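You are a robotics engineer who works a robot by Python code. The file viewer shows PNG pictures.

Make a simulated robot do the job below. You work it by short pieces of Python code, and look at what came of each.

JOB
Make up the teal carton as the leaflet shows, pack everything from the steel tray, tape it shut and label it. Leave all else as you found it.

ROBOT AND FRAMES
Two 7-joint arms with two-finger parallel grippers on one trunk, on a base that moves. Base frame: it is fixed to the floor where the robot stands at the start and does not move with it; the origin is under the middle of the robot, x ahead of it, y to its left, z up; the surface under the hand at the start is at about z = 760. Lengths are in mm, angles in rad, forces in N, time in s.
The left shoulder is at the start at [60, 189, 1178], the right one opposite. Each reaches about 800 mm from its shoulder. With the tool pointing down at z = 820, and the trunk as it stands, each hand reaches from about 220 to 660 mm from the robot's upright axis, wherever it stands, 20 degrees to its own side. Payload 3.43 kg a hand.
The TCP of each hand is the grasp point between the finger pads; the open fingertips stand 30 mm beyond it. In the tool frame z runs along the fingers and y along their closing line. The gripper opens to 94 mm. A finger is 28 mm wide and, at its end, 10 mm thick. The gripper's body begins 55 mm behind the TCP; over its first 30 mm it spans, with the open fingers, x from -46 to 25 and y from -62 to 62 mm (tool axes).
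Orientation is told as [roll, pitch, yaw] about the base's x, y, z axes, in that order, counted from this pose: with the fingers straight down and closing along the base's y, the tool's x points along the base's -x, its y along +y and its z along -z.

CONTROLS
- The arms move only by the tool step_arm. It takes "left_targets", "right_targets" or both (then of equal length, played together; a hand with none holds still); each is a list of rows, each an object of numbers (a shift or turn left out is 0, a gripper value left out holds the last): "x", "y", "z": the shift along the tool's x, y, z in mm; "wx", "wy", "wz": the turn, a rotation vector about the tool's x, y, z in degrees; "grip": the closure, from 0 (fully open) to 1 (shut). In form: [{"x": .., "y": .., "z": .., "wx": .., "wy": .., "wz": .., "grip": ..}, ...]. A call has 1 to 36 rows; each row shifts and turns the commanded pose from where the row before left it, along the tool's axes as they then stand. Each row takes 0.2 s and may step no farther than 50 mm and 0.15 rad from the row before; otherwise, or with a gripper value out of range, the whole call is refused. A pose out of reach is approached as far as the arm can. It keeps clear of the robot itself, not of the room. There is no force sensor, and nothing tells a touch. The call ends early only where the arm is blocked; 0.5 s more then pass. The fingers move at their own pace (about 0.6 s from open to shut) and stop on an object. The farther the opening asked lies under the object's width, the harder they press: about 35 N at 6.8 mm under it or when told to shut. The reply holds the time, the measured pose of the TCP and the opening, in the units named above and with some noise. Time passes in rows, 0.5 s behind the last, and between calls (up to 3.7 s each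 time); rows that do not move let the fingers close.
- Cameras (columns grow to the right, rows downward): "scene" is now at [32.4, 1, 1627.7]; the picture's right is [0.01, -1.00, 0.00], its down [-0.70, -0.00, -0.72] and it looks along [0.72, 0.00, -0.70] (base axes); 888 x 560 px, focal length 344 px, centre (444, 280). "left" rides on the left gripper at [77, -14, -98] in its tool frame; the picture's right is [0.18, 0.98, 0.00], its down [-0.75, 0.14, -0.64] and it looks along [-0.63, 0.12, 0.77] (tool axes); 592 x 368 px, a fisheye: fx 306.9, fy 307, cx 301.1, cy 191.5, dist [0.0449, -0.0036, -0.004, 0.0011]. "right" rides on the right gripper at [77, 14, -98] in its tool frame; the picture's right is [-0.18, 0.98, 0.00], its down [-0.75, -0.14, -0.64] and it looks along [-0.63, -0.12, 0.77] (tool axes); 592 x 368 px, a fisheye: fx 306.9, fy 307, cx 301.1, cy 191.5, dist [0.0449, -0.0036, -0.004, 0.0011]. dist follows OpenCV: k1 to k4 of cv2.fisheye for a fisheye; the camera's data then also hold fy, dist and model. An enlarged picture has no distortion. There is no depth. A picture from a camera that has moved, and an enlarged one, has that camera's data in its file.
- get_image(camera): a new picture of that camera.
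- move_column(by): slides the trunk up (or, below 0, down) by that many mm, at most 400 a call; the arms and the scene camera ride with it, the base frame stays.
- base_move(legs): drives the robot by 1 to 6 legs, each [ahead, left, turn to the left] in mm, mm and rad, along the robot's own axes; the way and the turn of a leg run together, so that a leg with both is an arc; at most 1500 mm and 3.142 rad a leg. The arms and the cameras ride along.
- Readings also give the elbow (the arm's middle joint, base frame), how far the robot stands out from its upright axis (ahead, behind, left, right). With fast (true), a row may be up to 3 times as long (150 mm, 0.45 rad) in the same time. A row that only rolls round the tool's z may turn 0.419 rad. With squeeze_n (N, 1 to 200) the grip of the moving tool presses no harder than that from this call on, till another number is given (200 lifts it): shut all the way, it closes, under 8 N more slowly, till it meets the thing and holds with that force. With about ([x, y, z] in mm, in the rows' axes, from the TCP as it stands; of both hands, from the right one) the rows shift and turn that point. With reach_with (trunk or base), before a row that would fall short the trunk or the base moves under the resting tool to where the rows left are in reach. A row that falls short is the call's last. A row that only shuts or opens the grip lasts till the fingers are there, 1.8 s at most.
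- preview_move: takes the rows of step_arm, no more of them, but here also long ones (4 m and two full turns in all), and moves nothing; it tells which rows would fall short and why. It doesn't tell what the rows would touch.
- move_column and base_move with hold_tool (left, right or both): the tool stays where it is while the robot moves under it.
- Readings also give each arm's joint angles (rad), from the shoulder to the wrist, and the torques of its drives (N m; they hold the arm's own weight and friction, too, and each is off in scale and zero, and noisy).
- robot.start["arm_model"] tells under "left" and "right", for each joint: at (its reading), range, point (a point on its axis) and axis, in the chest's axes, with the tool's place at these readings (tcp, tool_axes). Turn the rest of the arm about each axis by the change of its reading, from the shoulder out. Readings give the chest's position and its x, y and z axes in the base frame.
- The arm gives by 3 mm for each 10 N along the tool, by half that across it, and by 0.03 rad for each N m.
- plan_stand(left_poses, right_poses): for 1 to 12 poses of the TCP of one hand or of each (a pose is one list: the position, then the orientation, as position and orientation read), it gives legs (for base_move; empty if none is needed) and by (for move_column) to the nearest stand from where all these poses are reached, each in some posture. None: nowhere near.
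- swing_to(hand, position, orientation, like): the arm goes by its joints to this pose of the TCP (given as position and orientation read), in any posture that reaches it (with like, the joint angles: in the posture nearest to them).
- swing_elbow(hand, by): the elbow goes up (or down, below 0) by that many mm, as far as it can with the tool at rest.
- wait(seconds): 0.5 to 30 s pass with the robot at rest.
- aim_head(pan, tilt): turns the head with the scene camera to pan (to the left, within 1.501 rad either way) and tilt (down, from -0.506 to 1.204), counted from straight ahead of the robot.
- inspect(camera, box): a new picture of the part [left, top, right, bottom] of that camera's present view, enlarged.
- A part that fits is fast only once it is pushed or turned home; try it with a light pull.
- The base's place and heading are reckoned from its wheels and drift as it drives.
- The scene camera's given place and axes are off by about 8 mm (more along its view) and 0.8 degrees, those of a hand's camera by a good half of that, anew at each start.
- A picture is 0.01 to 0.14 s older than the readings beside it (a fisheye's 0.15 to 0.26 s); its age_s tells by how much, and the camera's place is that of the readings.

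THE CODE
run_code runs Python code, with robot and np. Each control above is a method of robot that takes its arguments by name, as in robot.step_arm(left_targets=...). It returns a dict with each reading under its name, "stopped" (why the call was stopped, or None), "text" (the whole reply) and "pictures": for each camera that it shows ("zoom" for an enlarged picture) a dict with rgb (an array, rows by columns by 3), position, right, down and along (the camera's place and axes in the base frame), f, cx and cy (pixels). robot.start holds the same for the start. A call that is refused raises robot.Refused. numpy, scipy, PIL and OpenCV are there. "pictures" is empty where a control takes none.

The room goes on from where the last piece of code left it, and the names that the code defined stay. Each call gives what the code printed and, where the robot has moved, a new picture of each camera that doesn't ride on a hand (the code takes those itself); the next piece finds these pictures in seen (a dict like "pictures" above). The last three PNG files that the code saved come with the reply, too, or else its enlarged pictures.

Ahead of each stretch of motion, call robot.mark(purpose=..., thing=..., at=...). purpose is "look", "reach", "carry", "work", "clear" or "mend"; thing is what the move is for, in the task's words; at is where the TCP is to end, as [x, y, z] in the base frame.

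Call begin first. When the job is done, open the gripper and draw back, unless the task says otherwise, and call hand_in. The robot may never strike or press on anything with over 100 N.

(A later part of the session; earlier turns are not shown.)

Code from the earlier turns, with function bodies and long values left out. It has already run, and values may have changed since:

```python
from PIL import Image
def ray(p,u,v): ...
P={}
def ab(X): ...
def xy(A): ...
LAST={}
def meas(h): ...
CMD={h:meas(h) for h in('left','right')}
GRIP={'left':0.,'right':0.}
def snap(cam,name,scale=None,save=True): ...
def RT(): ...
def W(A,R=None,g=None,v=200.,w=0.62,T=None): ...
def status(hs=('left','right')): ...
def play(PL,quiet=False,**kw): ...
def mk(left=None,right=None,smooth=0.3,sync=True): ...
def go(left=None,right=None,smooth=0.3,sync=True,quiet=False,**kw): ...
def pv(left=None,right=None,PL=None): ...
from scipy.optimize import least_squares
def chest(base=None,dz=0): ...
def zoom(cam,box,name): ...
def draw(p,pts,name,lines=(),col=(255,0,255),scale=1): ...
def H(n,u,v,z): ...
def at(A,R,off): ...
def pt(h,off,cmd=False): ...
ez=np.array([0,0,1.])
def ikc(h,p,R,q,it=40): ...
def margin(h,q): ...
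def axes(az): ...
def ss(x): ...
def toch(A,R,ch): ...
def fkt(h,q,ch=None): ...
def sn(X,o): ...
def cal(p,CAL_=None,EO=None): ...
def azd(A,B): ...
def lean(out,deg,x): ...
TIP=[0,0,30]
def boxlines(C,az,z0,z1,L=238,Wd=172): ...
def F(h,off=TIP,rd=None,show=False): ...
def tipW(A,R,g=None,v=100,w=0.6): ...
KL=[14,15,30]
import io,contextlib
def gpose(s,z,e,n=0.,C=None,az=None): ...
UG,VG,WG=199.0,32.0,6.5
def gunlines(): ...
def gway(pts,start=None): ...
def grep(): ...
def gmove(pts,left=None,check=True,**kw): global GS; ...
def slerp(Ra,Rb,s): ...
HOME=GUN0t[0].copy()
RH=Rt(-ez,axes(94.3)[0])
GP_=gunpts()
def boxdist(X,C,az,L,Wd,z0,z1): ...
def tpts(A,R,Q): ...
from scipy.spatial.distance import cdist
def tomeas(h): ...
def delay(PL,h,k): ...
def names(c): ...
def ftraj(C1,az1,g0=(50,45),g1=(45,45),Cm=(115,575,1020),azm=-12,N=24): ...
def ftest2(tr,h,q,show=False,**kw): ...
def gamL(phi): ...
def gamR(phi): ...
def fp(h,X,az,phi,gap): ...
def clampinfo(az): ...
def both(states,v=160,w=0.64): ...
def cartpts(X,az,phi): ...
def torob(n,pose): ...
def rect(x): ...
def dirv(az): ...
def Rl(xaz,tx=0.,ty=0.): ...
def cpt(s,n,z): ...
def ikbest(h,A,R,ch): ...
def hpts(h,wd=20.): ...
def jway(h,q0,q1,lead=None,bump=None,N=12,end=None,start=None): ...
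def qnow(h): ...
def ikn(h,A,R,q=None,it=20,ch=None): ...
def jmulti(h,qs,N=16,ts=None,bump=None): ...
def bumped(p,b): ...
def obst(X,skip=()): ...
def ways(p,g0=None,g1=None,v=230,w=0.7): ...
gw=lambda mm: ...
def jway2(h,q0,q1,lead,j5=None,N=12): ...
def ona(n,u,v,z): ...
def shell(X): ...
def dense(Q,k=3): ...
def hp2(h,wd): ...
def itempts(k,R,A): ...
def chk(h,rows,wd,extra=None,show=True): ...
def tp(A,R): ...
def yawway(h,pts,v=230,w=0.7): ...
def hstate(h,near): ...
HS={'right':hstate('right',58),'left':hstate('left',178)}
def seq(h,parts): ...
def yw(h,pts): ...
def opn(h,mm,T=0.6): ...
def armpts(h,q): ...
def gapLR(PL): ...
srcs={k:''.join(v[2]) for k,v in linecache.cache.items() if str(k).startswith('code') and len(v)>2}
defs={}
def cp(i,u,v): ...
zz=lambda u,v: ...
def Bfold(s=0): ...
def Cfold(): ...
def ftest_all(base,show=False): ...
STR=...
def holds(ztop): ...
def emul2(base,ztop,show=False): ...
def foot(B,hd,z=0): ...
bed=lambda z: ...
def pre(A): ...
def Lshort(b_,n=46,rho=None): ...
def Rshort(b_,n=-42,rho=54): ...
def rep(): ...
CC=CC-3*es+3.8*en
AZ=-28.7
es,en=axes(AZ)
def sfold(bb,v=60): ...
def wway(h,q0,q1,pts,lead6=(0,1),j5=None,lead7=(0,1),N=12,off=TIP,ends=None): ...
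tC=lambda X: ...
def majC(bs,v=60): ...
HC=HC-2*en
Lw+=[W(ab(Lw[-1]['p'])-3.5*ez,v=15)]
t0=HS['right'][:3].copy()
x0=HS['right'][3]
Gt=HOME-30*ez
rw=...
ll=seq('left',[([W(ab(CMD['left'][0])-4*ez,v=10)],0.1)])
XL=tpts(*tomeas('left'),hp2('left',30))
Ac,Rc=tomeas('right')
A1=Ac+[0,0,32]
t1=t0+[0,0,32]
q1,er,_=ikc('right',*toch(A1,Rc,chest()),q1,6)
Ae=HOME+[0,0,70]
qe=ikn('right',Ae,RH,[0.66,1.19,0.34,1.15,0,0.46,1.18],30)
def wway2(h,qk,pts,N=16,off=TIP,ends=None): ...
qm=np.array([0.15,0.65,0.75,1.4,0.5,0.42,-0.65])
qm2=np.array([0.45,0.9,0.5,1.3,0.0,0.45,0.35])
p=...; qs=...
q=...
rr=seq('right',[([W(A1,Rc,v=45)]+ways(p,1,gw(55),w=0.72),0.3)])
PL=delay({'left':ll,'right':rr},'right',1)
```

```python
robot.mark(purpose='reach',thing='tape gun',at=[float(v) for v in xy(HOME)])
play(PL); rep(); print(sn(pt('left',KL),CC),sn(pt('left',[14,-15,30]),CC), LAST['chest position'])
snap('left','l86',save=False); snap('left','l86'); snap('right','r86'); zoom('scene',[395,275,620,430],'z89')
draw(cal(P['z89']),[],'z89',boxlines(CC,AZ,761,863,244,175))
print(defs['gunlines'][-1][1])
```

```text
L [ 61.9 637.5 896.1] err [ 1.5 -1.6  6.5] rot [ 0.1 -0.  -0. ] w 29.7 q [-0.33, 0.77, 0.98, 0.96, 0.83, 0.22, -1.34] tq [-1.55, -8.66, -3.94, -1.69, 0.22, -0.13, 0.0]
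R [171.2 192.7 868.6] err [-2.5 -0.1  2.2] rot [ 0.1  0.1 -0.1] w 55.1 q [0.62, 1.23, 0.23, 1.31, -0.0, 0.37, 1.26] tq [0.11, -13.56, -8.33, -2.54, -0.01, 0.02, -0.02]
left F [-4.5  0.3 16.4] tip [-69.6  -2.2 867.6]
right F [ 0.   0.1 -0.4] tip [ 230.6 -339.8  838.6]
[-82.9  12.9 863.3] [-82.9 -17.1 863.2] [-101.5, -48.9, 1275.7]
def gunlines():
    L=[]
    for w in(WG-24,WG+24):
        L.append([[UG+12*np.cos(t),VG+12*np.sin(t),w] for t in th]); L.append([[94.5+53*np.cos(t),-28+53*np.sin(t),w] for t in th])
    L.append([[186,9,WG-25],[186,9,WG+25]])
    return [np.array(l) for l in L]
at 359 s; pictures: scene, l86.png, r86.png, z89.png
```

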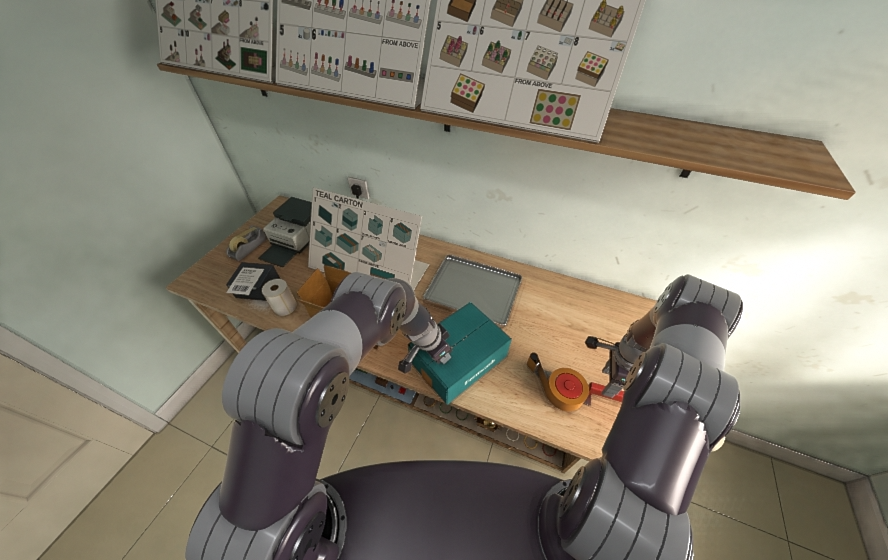

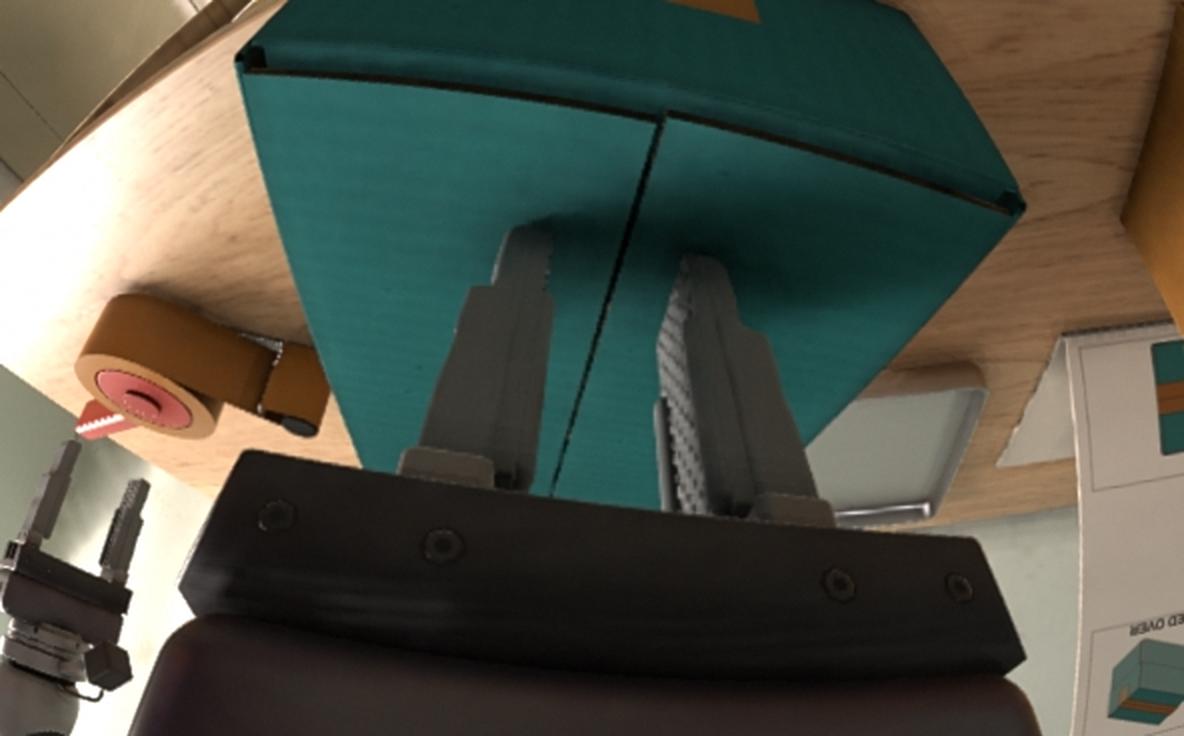

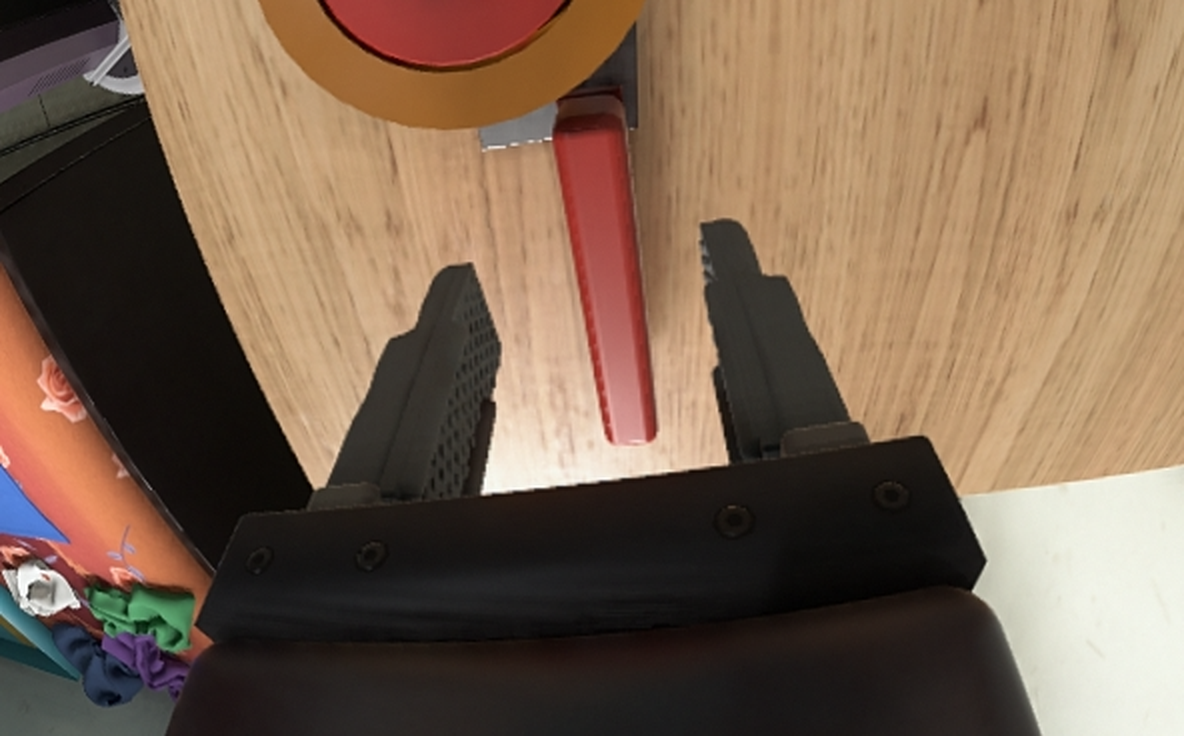

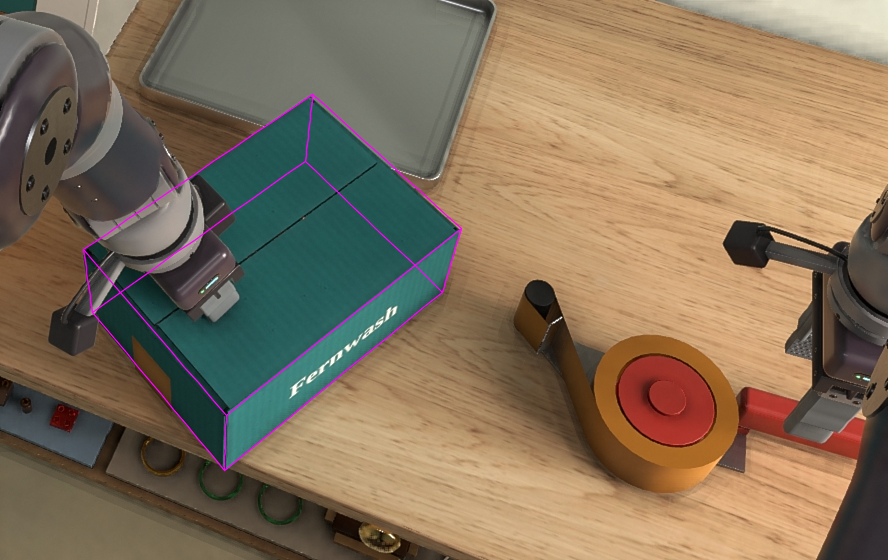

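```python
Mh=RT().T@RH
for nm,uv in dict(front=(592,118),frontTop=(590,131),rear=(632,443),mid=(611,290)).items(): print(nm,(Mh.T@(H('r86',uv[0]/2,uv[1]/2,806)-HOME)).round(1))
gl=[np.array([xy(x) for x in tpts(HOME,RH,l)]) for l in gunlines()]
draw(cal(P['z89']),[],'a',gl,scale=1.5)
Image.fromarray(np.hstack([P['r13']['rgb'],P['r50']['rgb']])).save('b.png')
draw(cal(P['r86']),[],'c',gl,scale=2)
```

```text
front [35.9  7.3 -9.6]
frontTop [32.4  6.  -9.6]
rear [-86.9  -1.7  -9.6]
mid [-18.8   2.5  -9.6]
at 359 s; pictures: a.png, b.png, c.png
```

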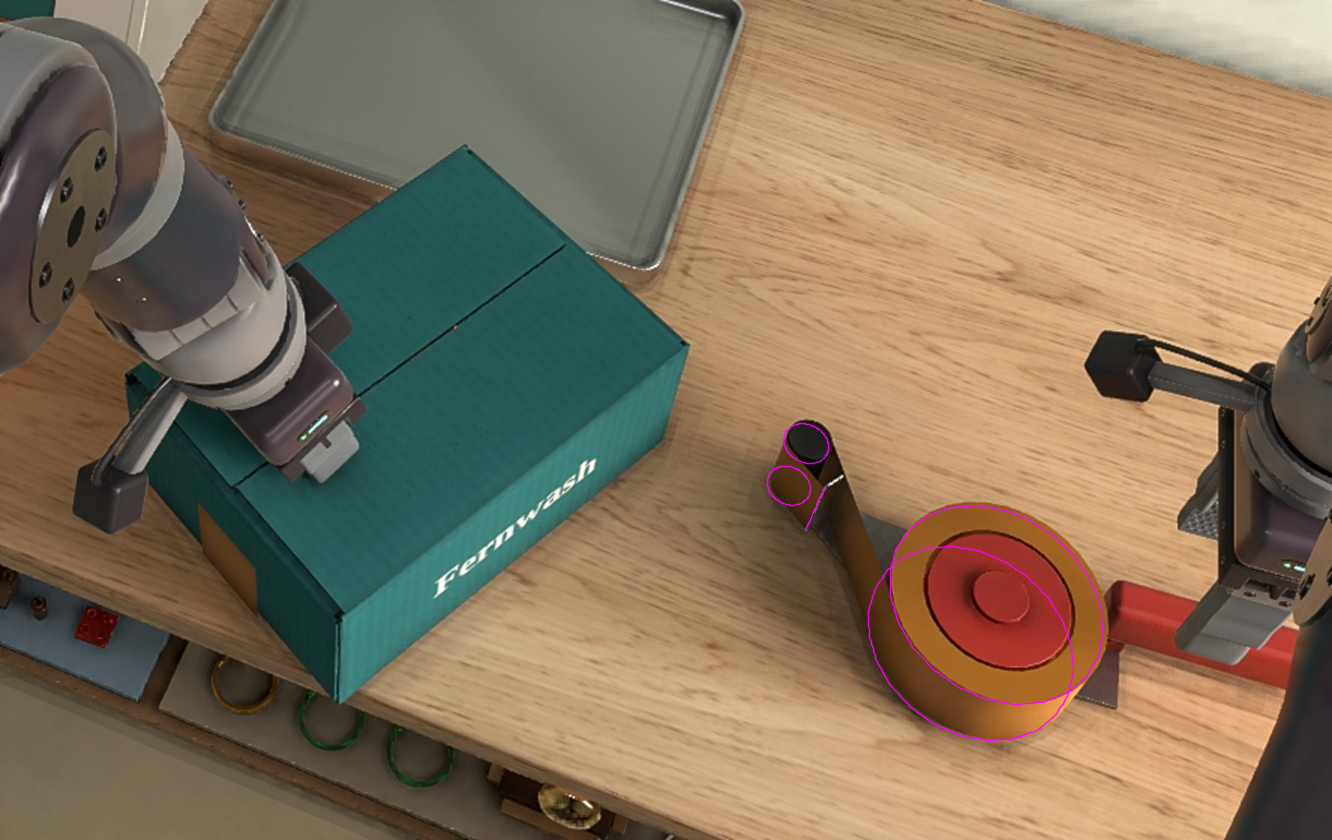

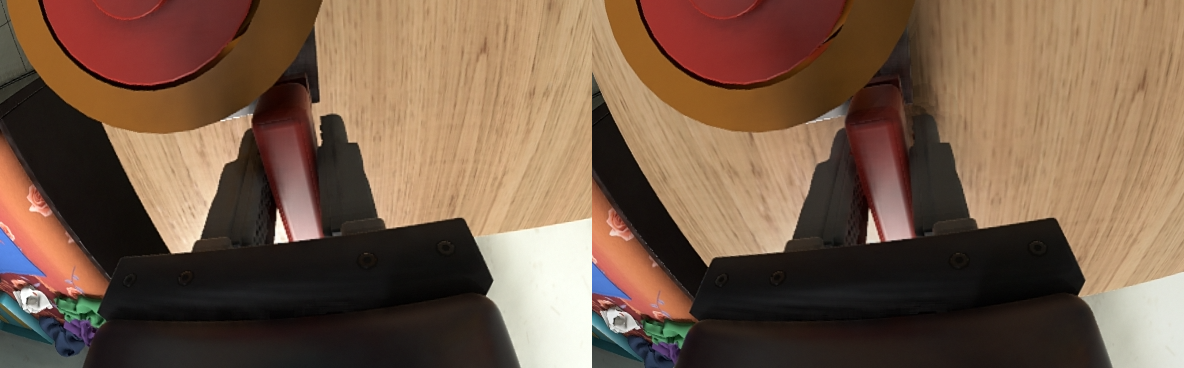

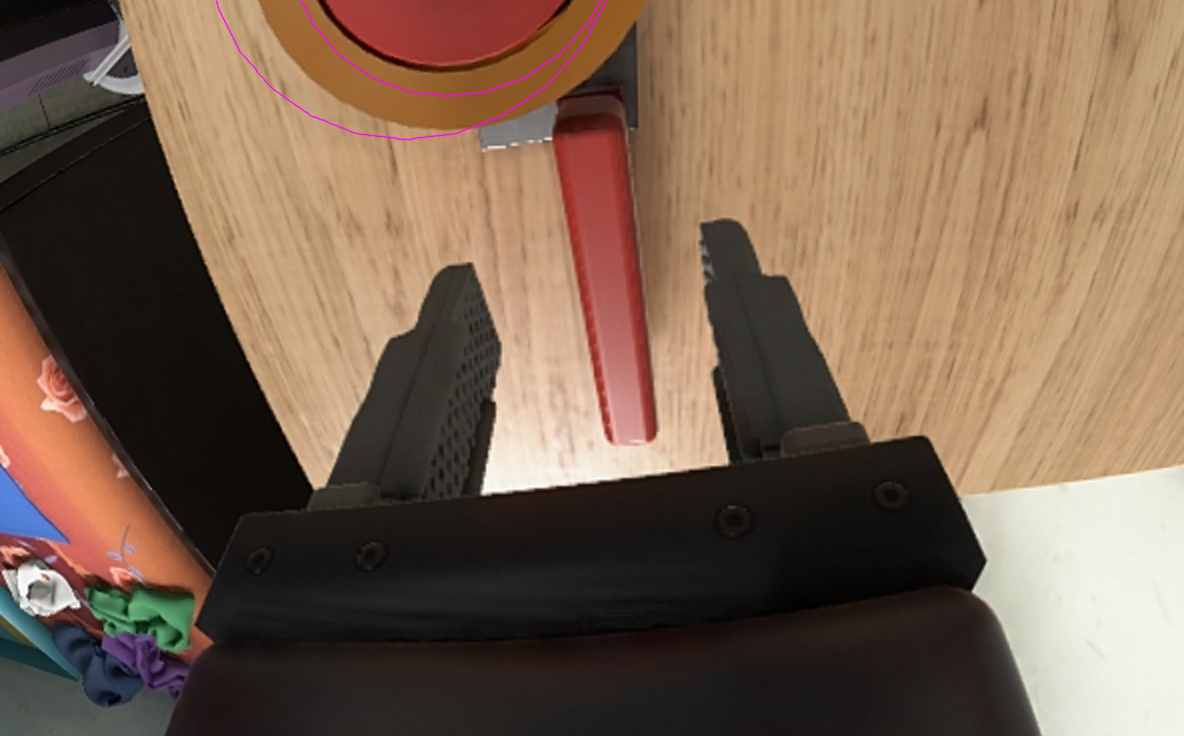

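```python
def intool(n,u,v,z,pose):
    p=cal(P[n]); d=ray(p,u,v); o=pose[1].T@(p['position']-pose[0]); d=pose[1].T@d; return (o+d*(z-o[2])/d[2]).round(1)
pm=meas('right'); pc=cal(P['r86']); cam_o=pm[1].T@(pc['position']-pm[0]); cam_R=pm[1].T@np.column_stack([pc['right'],pc['down'],pc['along']])
def toolray(u,v,z):
    d=pm[1].T@ray(pc,u,v); return (cam_o+d*(z-cam_o[2])/d[2]).round(1)
print('r13',[toolray(*uv,-9.6).tolist() for uv in[(281,93),(282,112),(305,238)]],'r50',[toolray(u-592,v,-9.6).tolist() for u,v in[(875,92),(876,111),(899,238)]])
def circ(Q):
    Q=np.array(Q)[:,:2]; s=least_squares(lambda x:np.linalg.norm(Q-x[:2],axis=1)-x[2],[90,-28,50]).x; return s.round(1)
print('roll r13',circ([toolray(*uv,-17.5) for uv in[(13,5),(40,70),(100,120),(160,133),(240,114),(300,55),(318,10)]]),'r50',circ([toolray(u-592,v,-17.5) for u,v in[(606,5),(633,70),(693,118),(753,131),(833,112),(893,55),(911,10)]]))
print('roll now',circ([Mh.T@(H('r86',u/2,v/2,796.4+17.5)-HOME) for u,v in[(262,5),(295,66),(360,115),(440,129),(520,116),(590,75),(640,12)]]))
```

```text
r13 [[45.0, 8.3, -9.6], [38.3, 7.2, -9.6], [-23.6, 3.7, -9.6]] r50 [[45.2, 9.0, -9.6], [38.6, 7.9, -9.6], [-23.8, 4.6, -9.6]]
roll r13 [ 91.5 -20.6  50. ] r50 [ 92.3 -20.   50.2]
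roll now [ 92.4 -17.7  51.1]
at 359 s; pictures: none, as the robot has not moved
```

```python
HG=HOME+[1.5,0,0]
play({'right':seq('right',[([W(HG+[0,0,20],RH,v=130),W(HG,RH,v=70)],0.2),([W(None,None,g=1.0,T=0.2)],0.0)])},squeeze_n=200)
GUN1=(ab(meas('right')[0]),meas('right')[1].copy()); print(GUN1[0])
snap('right','r87',save=False); snap('right','r87',save=False)
Image.fromarray(np.hstack([P['r13']['rgb'],P['r87']['rgb']])).save('b.png')
print(srcs['code108'][:1200])
```

```text
R [173.  192.9 796.2] err [-2.2  0.1 -0.2] rot [-0.1  0.1  0.1] w 26.3 q [0.62, 1.5, 0.1, 1.19, -0.0, 0.36, 1.26] tq [-0.39, -13.27, -8.44, -2.82, 0.13, 0.43, -0.26]
[173.  192.9 796.2]
BASE1=(-390,517,1366,np.radians(22))
GPTS={'roller':[UG,VG,WG],'roll':[96.6,-29.7,WG],'hend':[-92,0,WG],'cam':[85,14,-98]}
q0=np.array(LAST['right_joint angles'])
qpre,er,_=ikc('right',*toch(*gpose(165,ZTOP+30,100),chest(BASE1)),np.array([0.38,1.42,0.24,0.86,-1.21,-1.32,0.75])); print(qpre.round(2).tolist(),er)
lead=[(0,1),(0,.6),(0,1),(0,1),(.25,1),(0,.9),(0,1)]
path=[jpath(q0,qpre,s,lead) for s in np.linspace(0,1,13)]
for q in path:
    A,R=fkt('right',q); print([round(float(x),2) for x in q],A.round(0),{k:ab(xy(A)+R@np.array(v)).round(0).tolist() for k,v in GPTS.items()})
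at 361 s; pictures: scene, b.png
```

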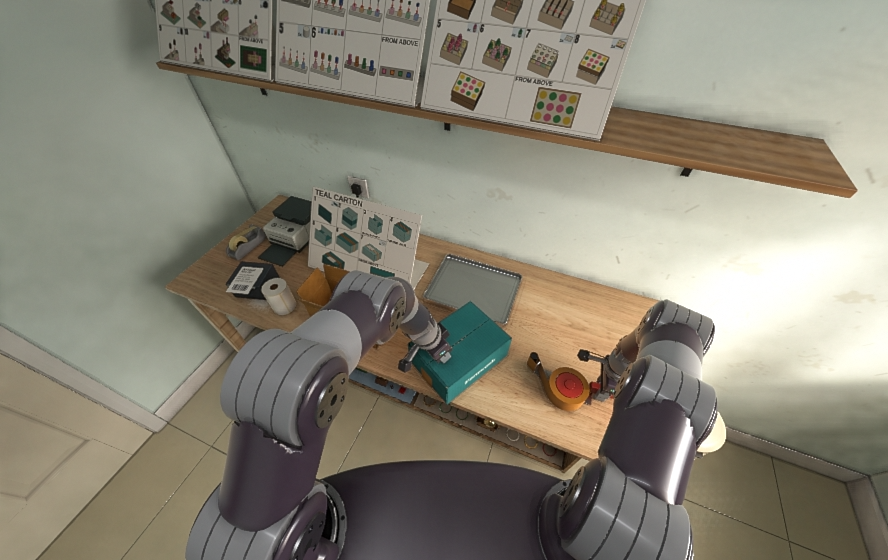

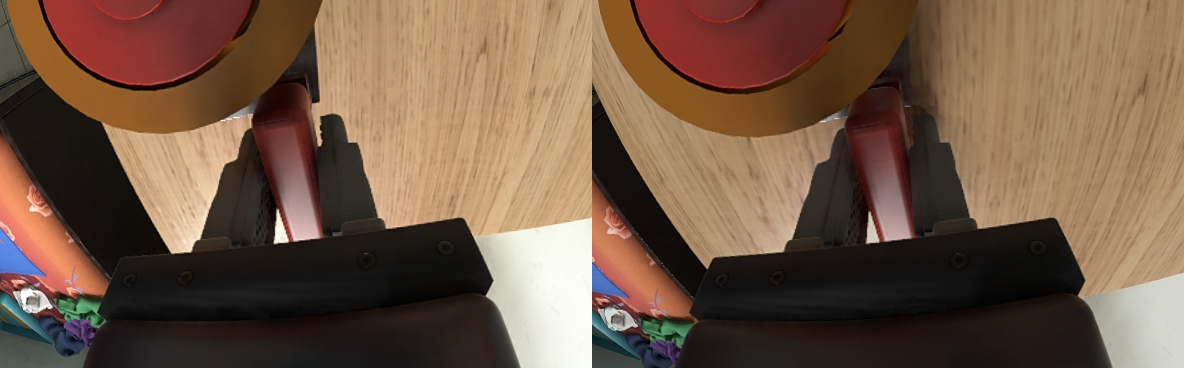

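```python
Q=np.array([H('z89',u/1.5,v/1.5,863.5) for u,v in[(466,146),(689,345),(342,615),(125,377),(565,246),(235,487)]]); print([sn(x,CC).round(1).tolist() for x in Q],azd(Q[5],Q[4]))
print('left cam',[sn(H('l86',u/2,v/2,864),CC).round(1).tolist() for u,v in[(661,120),(553,493),(243,70),(1021,210)]],'wall top',sn(H('l86',668/2,82/2,859),CC).round(1))
print('foot',sn(H('z89',337/1.5,702/1.5,761),CC).round(1),sn(H('z89',664/1.5,439/1.5,761),CC).round(1))
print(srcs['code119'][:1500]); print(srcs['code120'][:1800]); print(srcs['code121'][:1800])
```

```text
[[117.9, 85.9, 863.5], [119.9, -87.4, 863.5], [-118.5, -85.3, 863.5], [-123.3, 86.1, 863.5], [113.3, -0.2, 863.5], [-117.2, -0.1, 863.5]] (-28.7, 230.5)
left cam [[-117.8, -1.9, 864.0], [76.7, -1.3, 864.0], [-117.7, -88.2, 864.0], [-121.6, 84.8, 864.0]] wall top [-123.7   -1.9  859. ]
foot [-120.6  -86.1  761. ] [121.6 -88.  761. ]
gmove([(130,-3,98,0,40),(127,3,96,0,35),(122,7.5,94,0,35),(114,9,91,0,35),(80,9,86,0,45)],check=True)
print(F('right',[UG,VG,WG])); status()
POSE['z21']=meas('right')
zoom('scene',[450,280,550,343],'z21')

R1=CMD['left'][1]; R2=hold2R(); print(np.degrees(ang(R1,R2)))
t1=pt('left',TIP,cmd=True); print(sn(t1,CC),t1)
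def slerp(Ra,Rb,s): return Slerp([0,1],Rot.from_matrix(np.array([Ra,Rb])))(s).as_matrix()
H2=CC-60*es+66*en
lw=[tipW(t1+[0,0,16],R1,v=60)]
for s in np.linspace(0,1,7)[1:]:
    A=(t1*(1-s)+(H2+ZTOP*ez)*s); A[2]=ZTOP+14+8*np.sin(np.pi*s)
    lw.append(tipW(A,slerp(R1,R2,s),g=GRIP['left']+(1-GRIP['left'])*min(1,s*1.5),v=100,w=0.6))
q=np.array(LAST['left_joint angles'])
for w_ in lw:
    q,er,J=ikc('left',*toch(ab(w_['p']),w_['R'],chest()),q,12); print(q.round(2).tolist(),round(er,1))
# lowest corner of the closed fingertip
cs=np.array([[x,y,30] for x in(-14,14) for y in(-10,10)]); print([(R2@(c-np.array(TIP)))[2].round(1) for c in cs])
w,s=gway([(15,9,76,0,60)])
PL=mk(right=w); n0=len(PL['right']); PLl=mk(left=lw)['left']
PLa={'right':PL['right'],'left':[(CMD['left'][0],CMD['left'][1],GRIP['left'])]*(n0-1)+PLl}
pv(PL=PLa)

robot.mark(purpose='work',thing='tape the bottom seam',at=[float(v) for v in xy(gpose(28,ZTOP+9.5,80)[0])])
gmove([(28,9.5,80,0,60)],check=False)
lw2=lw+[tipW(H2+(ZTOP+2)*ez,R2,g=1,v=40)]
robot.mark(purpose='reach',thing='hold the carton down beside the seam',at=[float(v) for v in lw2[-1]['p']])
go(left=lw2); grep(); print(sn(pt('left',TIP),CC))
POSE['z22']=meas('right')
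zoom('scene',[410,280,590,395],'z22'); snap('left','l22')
at 361 s; pictures: none, as the robot has not moved
```

```python
CC=CC-0.8*es-0.8*en; ZTOP=864.5
A1=HG+[0,0,85]; q1=ikn('right',A1,RH,qnow('right'),10)
Ae,Re=gpose(160,ZTOP+20,100); qe=ikn('right',Ae,Re,[0.36,1.35,0.35,0.92,-1.18,-1.36,0.65],30); print(q1.round(2).tolist(),qe.round(2).tolist())
def gclear(A,R):
    X=tpts(A,R,GP_); return round(boxdist(X,CC,AZ,244,175,761,865)),round(X[:,2].min()-761),round(boxdist(X,np.array([404,646,0]),0,240,312,700,782)),round(cdist(X,XL).min())
XL=tpts(*tomeas('left'),hp2('left',30))
lead=[(0,1),(0,.6),(0,1),(0,1),(.25,1),(0,.9),(0,1)]
p=jway('right',q1,qe,lead,N=14,start=A1,end=(Ae,Re))
for A,R in p: print(A.round(0),(A+RT().T@R@np.array([UG,VG,WG])).round(0),gclear(A,R))
for s,dz,e in STR: print((s,dz,e),gclear(*gpose(s,ZTOP+dz,e)))
```

```text
[0.62, 1.22, 0.13, 1.4, -0.0, 0.39, 1.27] [0.36, 1.25, 0.35, 0.97, -1.13, -1.29, 0.69]
[209. 194. 882.] [217. 395. 870.] (62, 70, 119, 245)
[243. 196. 887.] [241. 397. 868.] (70, 59, 107, 255)
[275. 200. 896.] [265. 399. 868.] (78, 53, 100, 266)
[306. 206. 909.] [280. 402. 866.] (84, 50, 97, 272)
[334. 220. 926.] [286. 406. 862.] (83, 51, 92, 271)
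[358. 241. 945.] [293. 412. 861.] (83, 58, 86, 270)
[377. 268. 966.] [299. 422. 862.] (83, 69, 80, 269)
[389. 299. 988.] [304. 435. 865.] (82, 80, 75, 265)
[ 394.  334. 1011.] [308. 451. 871.] (79, 89, 74, 260)
[ 392.  370. 1034.] [308. 469. 879.] (73, 100, 80, 252)
[ 381.  405. 1055.] [305. 490. 889.] (65, 113, 92, 242)
[ 363.  439. 1075.] [296. 511. 899.] (55, 126, 105, 226)
[ 343.  466. 1083.] [283. 525. 899.] (43, 125, 105, 213)
[ 326.  487. 1075.] [271. 524. 884.] (30, 111, 90, 206)
(146, -10, 100) (11, 81, 61, 191)
(130, -50, 100) (-5, 41, 29, 181)
(127, 3, 96) (-5, 94, 78, 172)
(114, 9, 91) (-4, 100, 88, 159)
(28, 9.5, 80) (-4, 100, 135, 64)
(-60, 8.5, 54) (-5, 99, 201, 3)
(-121, 9, 38) (-3, 100, 251, 3)
(-131, -4, 34) (-2, 87, 255, 5)
(-126, -18, 31) (-9, 73, 247, 5)
(-126, -45, 30) (-9, 46, 242, 4)
(-127, -48, 57) (-8, 43, 242, 6)
(-152, -36, 58) (17, 55, 265, 7)
at 361 s; pictures: none, as the robot has not moved
```

```python
PL=mk(right=[W(A1,RH,v=120)]+ways(p,v=220,w=0.6)); 
s_=io.StringIO()
with contextlib.redirect_stdout(s_): pv(PL=PL)
print(s_.getvalue())
if 'every row' in s_.getvalue():
    robot.mark(purpose='carry',thing='tape gun to the far end wall of the carton',at=[float(v) for v in xy(Ae)])
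    play(PL); GS=[160,20,100,0]; grep(); status(['left']); print(LAST['chest position'])
    snap('right','r88',save=False); snap('right','r88'); zoom('scene',[430,240,600,370],'z90')
    gl=[np.array([xy(x) for x in tpts(ab(meas('right')[0]),meas('right')[1],l)]) for l in gunlines()]
    draw(cal(P['z90']),[],'z90',gl+boxlines(CC,AZ,761,864,244,175),scale=1.4)
```

```text
rows 28 every row is in reach

R [ 324.4  486.5 1074.6] err [-1.7 -0.5 -0.3] rot [ 0.1  0.2 -0.1] w 26.3 q [0.36, 1.29, 0.22, 1.1, -1.11, -1.31, 0.65] tq [-0.45, -16.31, -11.21, -4.75, 0.75, -2.65, -0.06]
roller [158.1  -1.1  19.9] cmd [160.  -0.  20.] e 100.2 100.0 tq [-0.45, -16.31, -11.21, -4.75, 0.75, -2.65, -0.06] FL [-3.6  1.3 16. ] w 26.3
L [ 61.9 637.5 896.1] err [ 1.5 -1.6  6.5] rot [ 0.1 -0.  -0. ] w 29.7 q [-0.33, 0.76, 0.98, 0.98, 0.82, 0.22, -1.34] tq [-1.24, -8.83, -4.04, -1.44, 0.06, -0.31, 0.0]
[-100.0, -47.5, 1270.2]
at 367 s; pictures: scene, r88.png, z90.png
```

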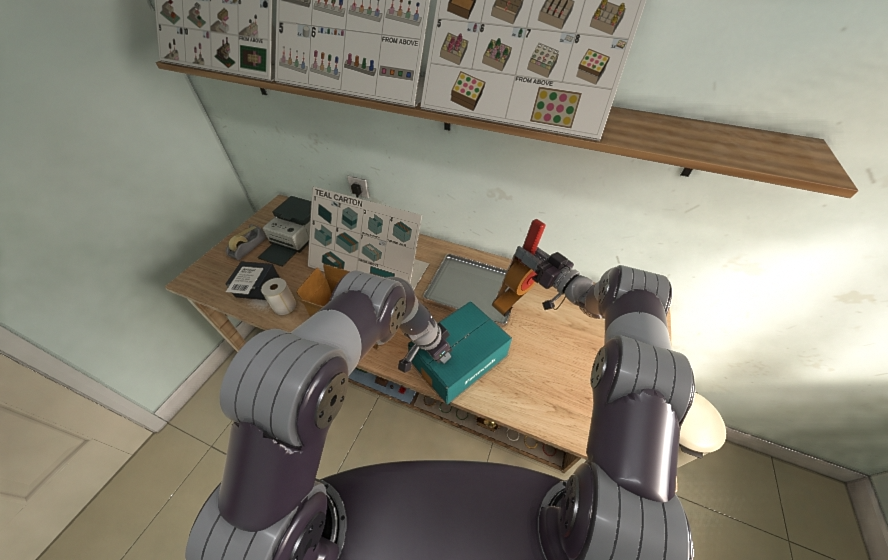

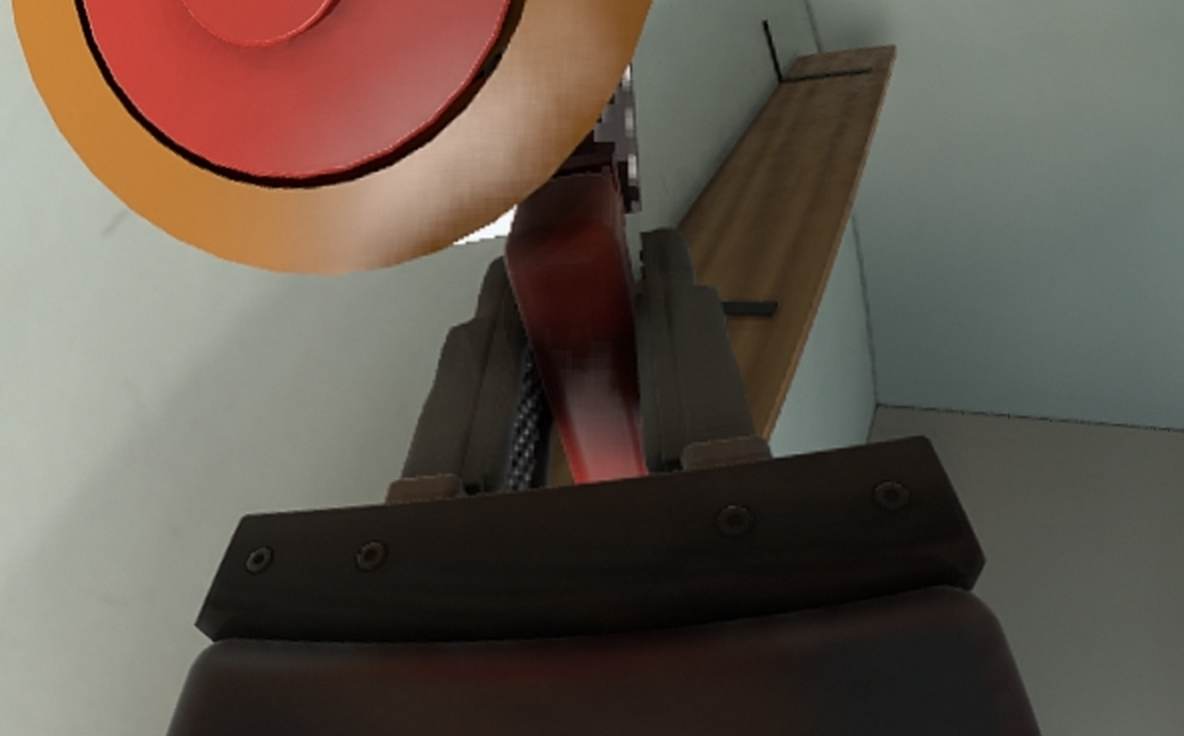

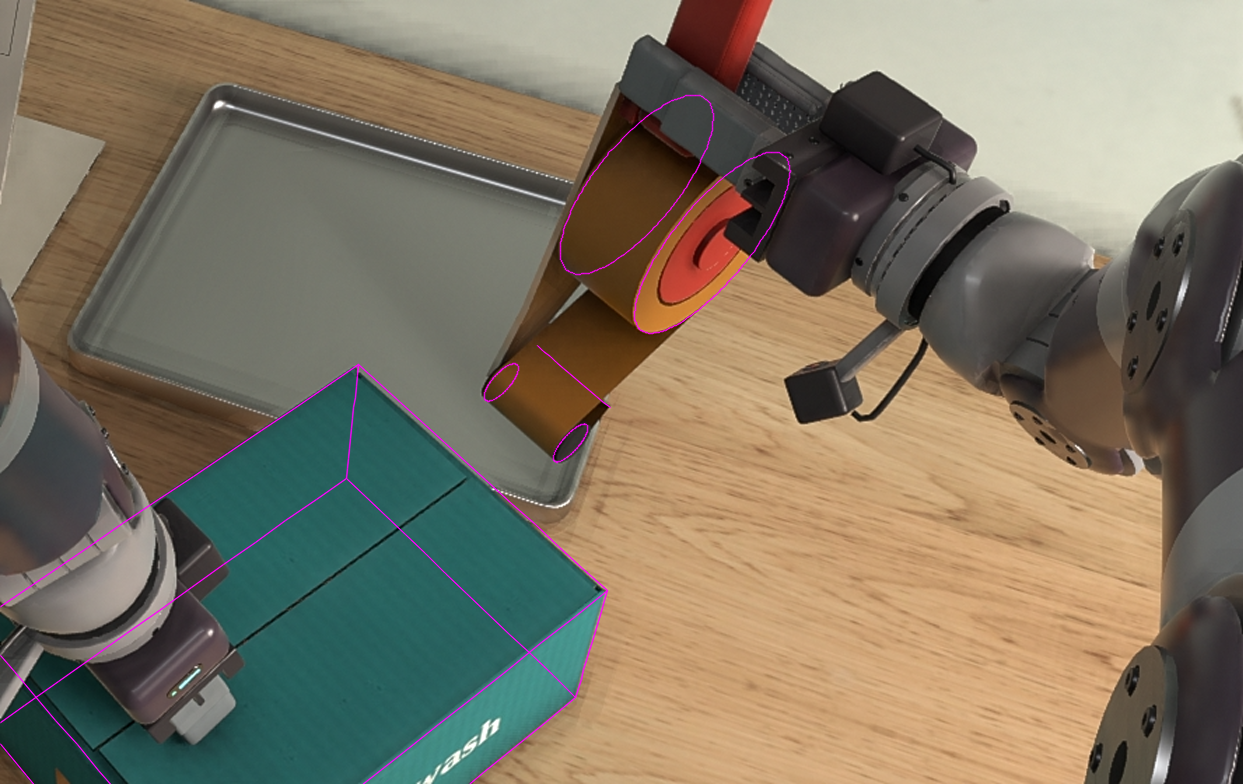

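```python
robot.mark(purpose='reach',thing='far end wall of the carton with the tape gun',at=[float(v) for v in xy(gpose(141,ZTOP-50,100)[0])])
gmove([(146,-10,100,0,100),(141,-50,100,0,80)])
tq0=np.array(LAST['right_joint torques'])
robot.mark(purpose='work',thing='tape the top seam',at=[float(v) for v in xy(gpose(130,ZTOP-50,100)[0])])
gmove([(130,-50,100,0,20)],check=False); print(np.array(LAST['right_joint torques'])-tq0)
zoom('scene',[430,260,560,370],'z91')
draw(cal(P['z91']),[],'z91',boxlines(CC,AZ,761,864,244,175),scale=1.2)
```

```text
rows 6 every row is in reach
roller [140.1  -1.3 -50.1] cmd [141.   0. -50.] e 100.2 100.0 tq [-0.32, -15.69, -10.73, -4.66, 0.63, -2.49, -0.02] FL [-3.1  1.1 15.5] w 26.3
roller [134.8   0.2 -50.5] cmd [130.   0. -50.] e 98.9 100.0 tq [-2.76, -14.34, -9.02, -3.16, 0.09, -2.92, 1.11] FL [-3.9  1.8 16.1] w 26.2
[-2.4  1.3  1.7  1.5 -0.5 -0.4  1.1]
at 371 s; pictures: scene, z91.png
```

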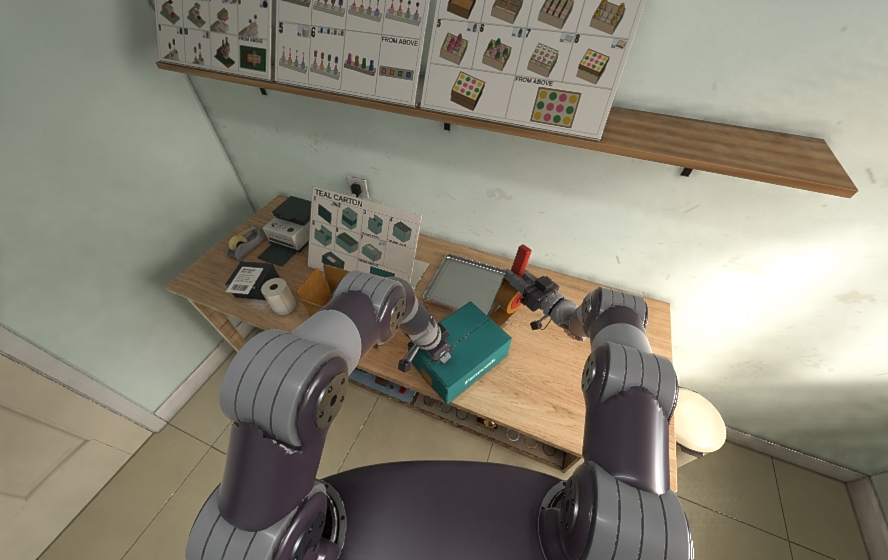

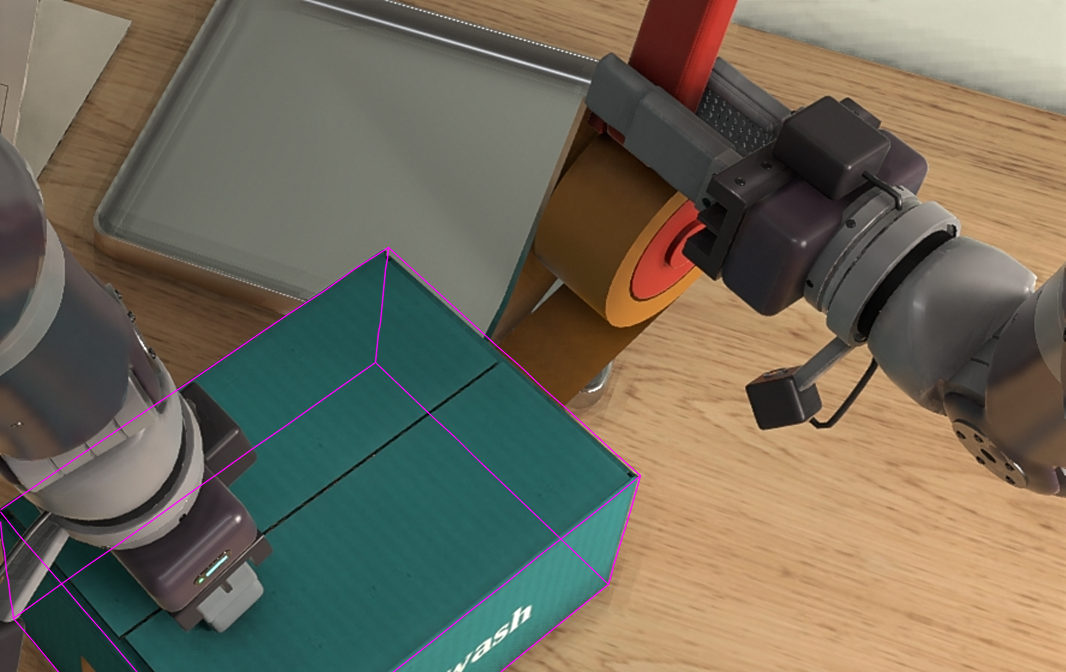

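```python
gmove([(130,-12,99,0,40),(130,-3,98,0,40),(127,3,96,0,35),(122,7.5,94,0,35),(114,9,91,0,35),(80,9,86,0,45)]); print(F('right',[UG,VG,WG]))
zoom('scene',[440,270,540,345],'z92'); snap('left','l88')
```

```text
rows 15 every row is in reach
roller [77.3 -0.3 10.8] cmd [80. -0.  9.] e 86.3 86.0 tq [-0.01, -12.97, -8.78, -2.82, 0.18, -1.83, -0.34] FL [-2.8  0.5 15.2] w 26.2
[-0.5  0.4 -1.1]
at 374 s; pictures: scene, z92.png, l88.png
```

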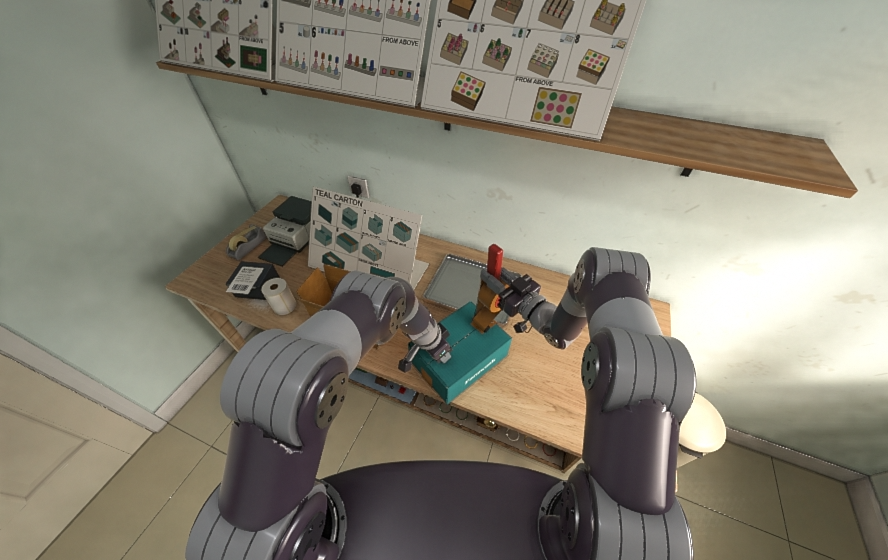

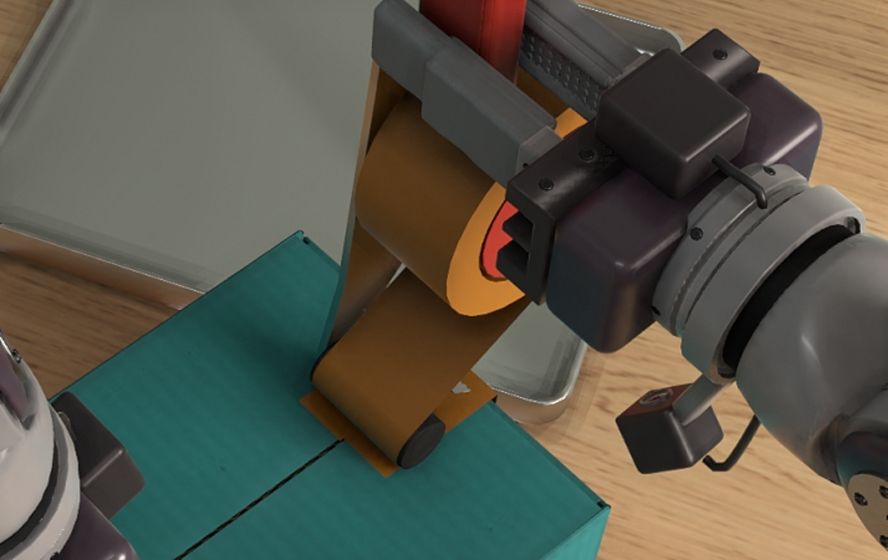

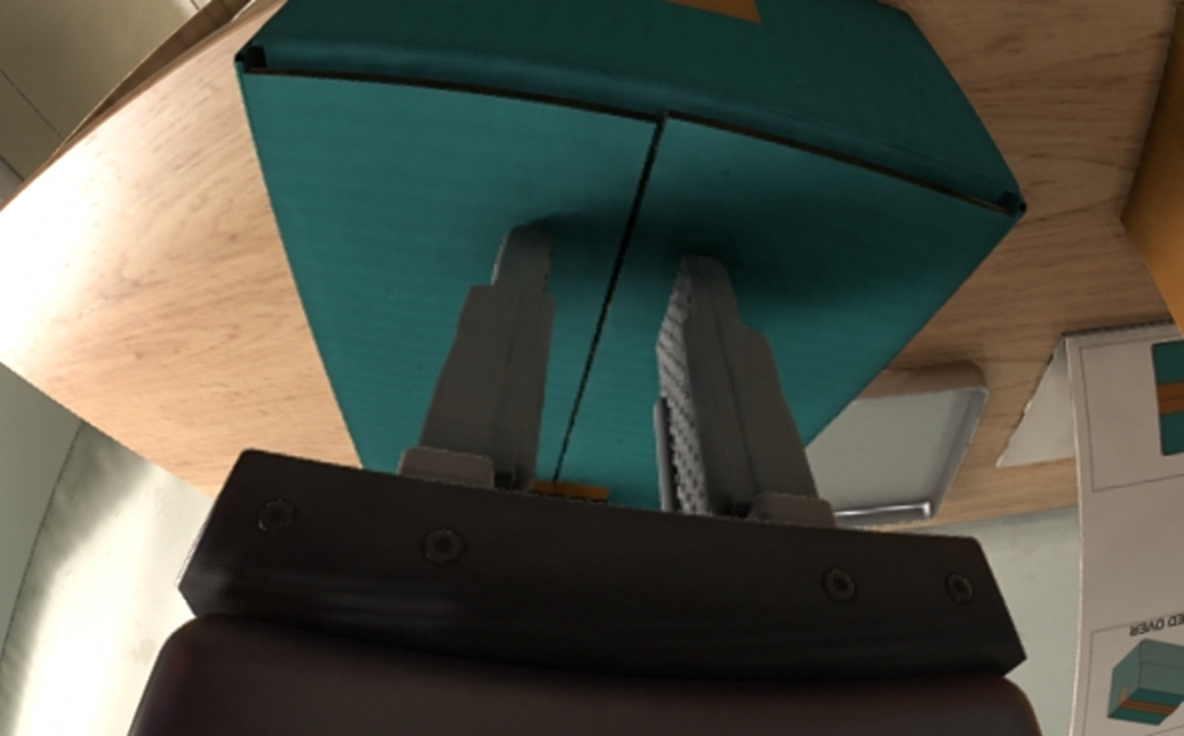

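```python
R1=CMD['left'][1]; R2b=lean(axes(AZ+132)[0],30,axes(AZ+110)[0])
cs=np.array([[x,y,30] for x in(-14,14) for y in(-10,10)]); lows=[(RT().T@R2b@(c-np.array(TIP))) for c in cs]; print([sn(l,np.zeros(3)).round(1).tolist() for l in lows])
low=-min(l[2] for l in lows); t1=pt('left',TIP,cmd=True); H2=cpt(-84,66,0)
lw=[tipW(t1+[0,0,24],R1,v=60)]
for s in np.linspace(0,1,7)[1:]:
    A=(t1*(1-s)+H2*s); A[2]=ZTOP+19+6*np.sin(np.pi*s)
    lw.append(tipW(A,slerp(R1,R2b,s),g=GRIP['left']+(1-GRIP['left'])*min(1,s*1.5),v=100,w=0.6))
lw2=lw+[tipW(H2+(ZTOP+low-8)*ez,R2b,g=1,v=40)]
q=qnow('left'); XG=tpts(*gpose(28,ZTOP+9,80),GP_)
for w_ in lw2:
    q=ikn('left',ab(w_['p']),w_['R'],q,14); X=tpts(ab(w_['p']),w_['R'],hp2('left',10)); print(q.round(2).tolist(),round(cdist(X,XG).min()),obst(X,skip=('teal','table')),round(X[:,2].min()-ZTOP))
XL2=tpts(ab(lw2[-1]['p']),R2b,hp2('left',0))
print([round(cdist(tpts(*gpose(s,ZTOP+dz,e),GP_),XL2).min()) for s,dz,e in STR[4:]])
w,s=gway([(28,7.5,80,0,60)]); PLr=mk(right=w)['right']; PLl=mk(left=lw2)['left']
rest=[(-10,8,68,0,70),(-60,7.5,54,0,70),(-112,8,38,0,65),(-121,8,38,0,35),(-128,6,37,0,35),(-132,1.5,36,0,35),(-131,-5,34,0,35),(-127.5,-12,33,0,35),(-126,-19,31,0,35),(-126,-46,30,0,35),(-127.5,-50,54,0,35),(-127,-49,57,0,35),(-140,-48,57,0,40),(-152,-36,58,0,50)]
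w2,_=gway([(28,7.5,80,0,60)]+rest)
PLall=mk(right=w2); pv(PL={'right':[PLall['right'][0]]*12+PLall['right'],'left':PLl})
```

```text
[[-6.2, -15.5, 4.2], [12.1, -8.8, 8.5], [-12.1, 8.8, -8.5], [6.2, 15.5, -4.2]]
[-0.33, 0.72, 0.95, 1.03, 0.79, 0.23, -1.31] 54 (136, 'brown') 16
[-0.26, 0.69, 1.09, 0.87, 0.84, 0.34, -1.6] 70 (124, 'brown') 17
[-0.2, 0.71, 1.12, 0.77, 0.84, 0.45, -1.85] 74 (92, 'brown') 18
[-0.14, 0.76, 1.09, 0.7, 0.82, 0.56, -2.07] 78 (64, 'brown') 18
[-0.1, 0.85, 1.01, 0.65, 0.79, 0.68, -2.26] 81 (43, 'brown') 16
[-0.06, 0.97, 0.88, 0.63, 0.74, 0.79, -2.44] 85 (24, 'brown') 13
[-0.03, 1.11, 0.7, 0.63, 0.69, 0.9, -2.61] 91 (11, 'brown') 9
[-0.03, 1.2, 0.6, 0.67, 0.71, 0.87, -2.64] 88 (-2, 'brown') -9
[92, 21, 20, 24, 23, 28, 28, 27]
rows 47 every row is in reach
at 374 s; pictures: scene
```

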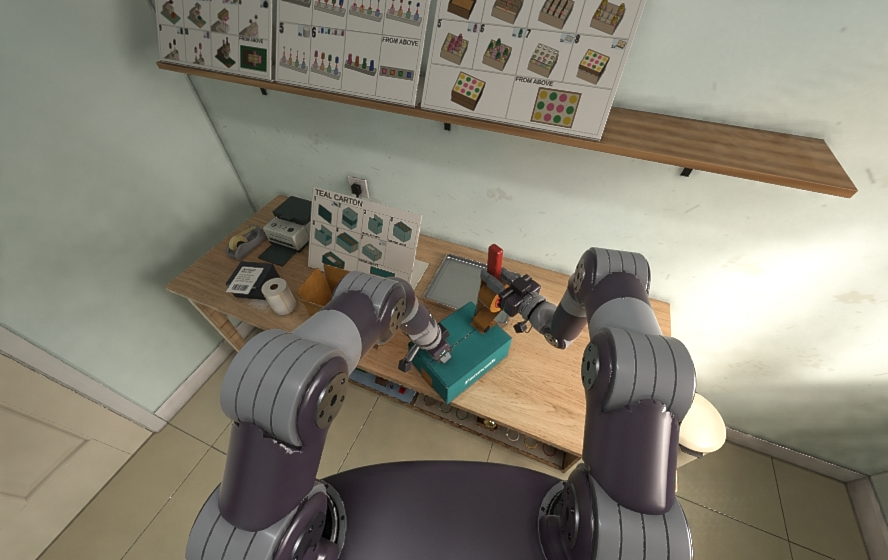

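```python
XGs=[tpts(*gpose(s,ZTOP+dz,e),GP_) for s,dz,e in [(28,8,80),(-10,8,68),(-35,8,61),(-60,8,54),(-85,8,46)]+STR[6:]]
res=[]
for cz in(130,145,160,175):
  for lz in(90,110,132):
    for ld in(22,30):
        R2=lean(axes(AZ+lz)[0],ld,axes(AZ+cz)[0]); A=tp(cpt(-84,66,ZTOP+5),R2); X=tpts(A,R2,hp2('left',0))
        q,er,_=ikc('left',*toch(A,R2,chest()),np.array([-0.1,1,0.8,0.7,0.8,0.7,-2.2]),30)
        cam=sn(tpts(A,R2,np.array([[77,-14,-98.]]))[0],CC)
        print(cz,lz,ld,'gun',round(min(cdist(X,g).min() for g in XGs)),obst(X,skip=('teal','table')),'m',round(margin('left',q).min(),2),round(er),'cam',cam.round(0))
```

```text
130 90 22 gun 15 (32, 'brown') m 0.02 79 cam [-146.  158.  970.]
130 90 30 gun 24 (13, 'brown') m 0.02 205 cam [-148.  169.  958.]
130 110 22 gun 12 (24, 'brown') m 0.03 0 cam [-160.  155.  963.]
130 110 30 gun 23 (3, 'brown') m 0.02 61 cam [-165.  165.  948.]
130 132 22 gun 7 (23, 'brown') m 0.22 0 cam [-172.  148.  959.]
130 132 30 gun 15 (2, 'brown') m 0.12 0 cam [-180.  156.  942.]
145 90 22 gun 14 (41, 'brown') m 0.02 79 cam [-156.  142.  977.]
145 90 30 gun 24 (24, 'brown') m 0.02 205 cam [-157.  154.  966.]
145 110 22 gun 10 (32, 'brown') m 0.03 0 cam [-171.  138.  968.]
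145 110 30 gun 20 (13, 'brown') m 0.02 61 cam [-177.  147.  955.]
145 132 22 gun 6 (29, 'brown') m 0.22 0 cam [-184.  129.  961.]
145 132 30 gun 8 (11, 'brown') m 0.12 0 cam [-193.  137.  945.]
160 90 22 gun 10 (55, 'brown') m 0.02 79 cam [-161.  124.  984.]
160 90 30 gun 24 (39, 'brown') m 0.02 205 cam [-162.  138.  975.]
160 110 22 gun 9 (46, 'brown') m 0.03 0 cam [-177.  119.  975.]
160 110 30 gun 22 (28, 'brown') m 0.02 61 cam [-182.  130.  963.]
160 132 22 gun 3 (42, 'brown') m 0.23 0 cam [-191.  109.  966.]
160 132 30 gun 11 (26, 'brown') m 0.13 0 cam [-199.  116.  951.]
175 90 22 gun 11 (53, 'brown') m 0.02 79 cam [-162.  107.  991.]
175 90 30 gun 25 (43, 'brown') m 0.02 205 cam [-162.  123.  984.]
175 110 22 gun 12 (49, 'brown') m 0.03 0 cam [-178.  100.  982.]
175 110 30 gun 23 (37, 'brown') m 0.02 61 cam [-183.  113.  972.]
175 132 22 gun 6 (50, 'brown') m 0.23 0 cam [-192.   89.  972.]
175 132 30 gun 12 (38, 'brown') m 0.13 0 cam [-200.   97.  959.]
at 374 s; pictures: none, as the robot has not moved
```

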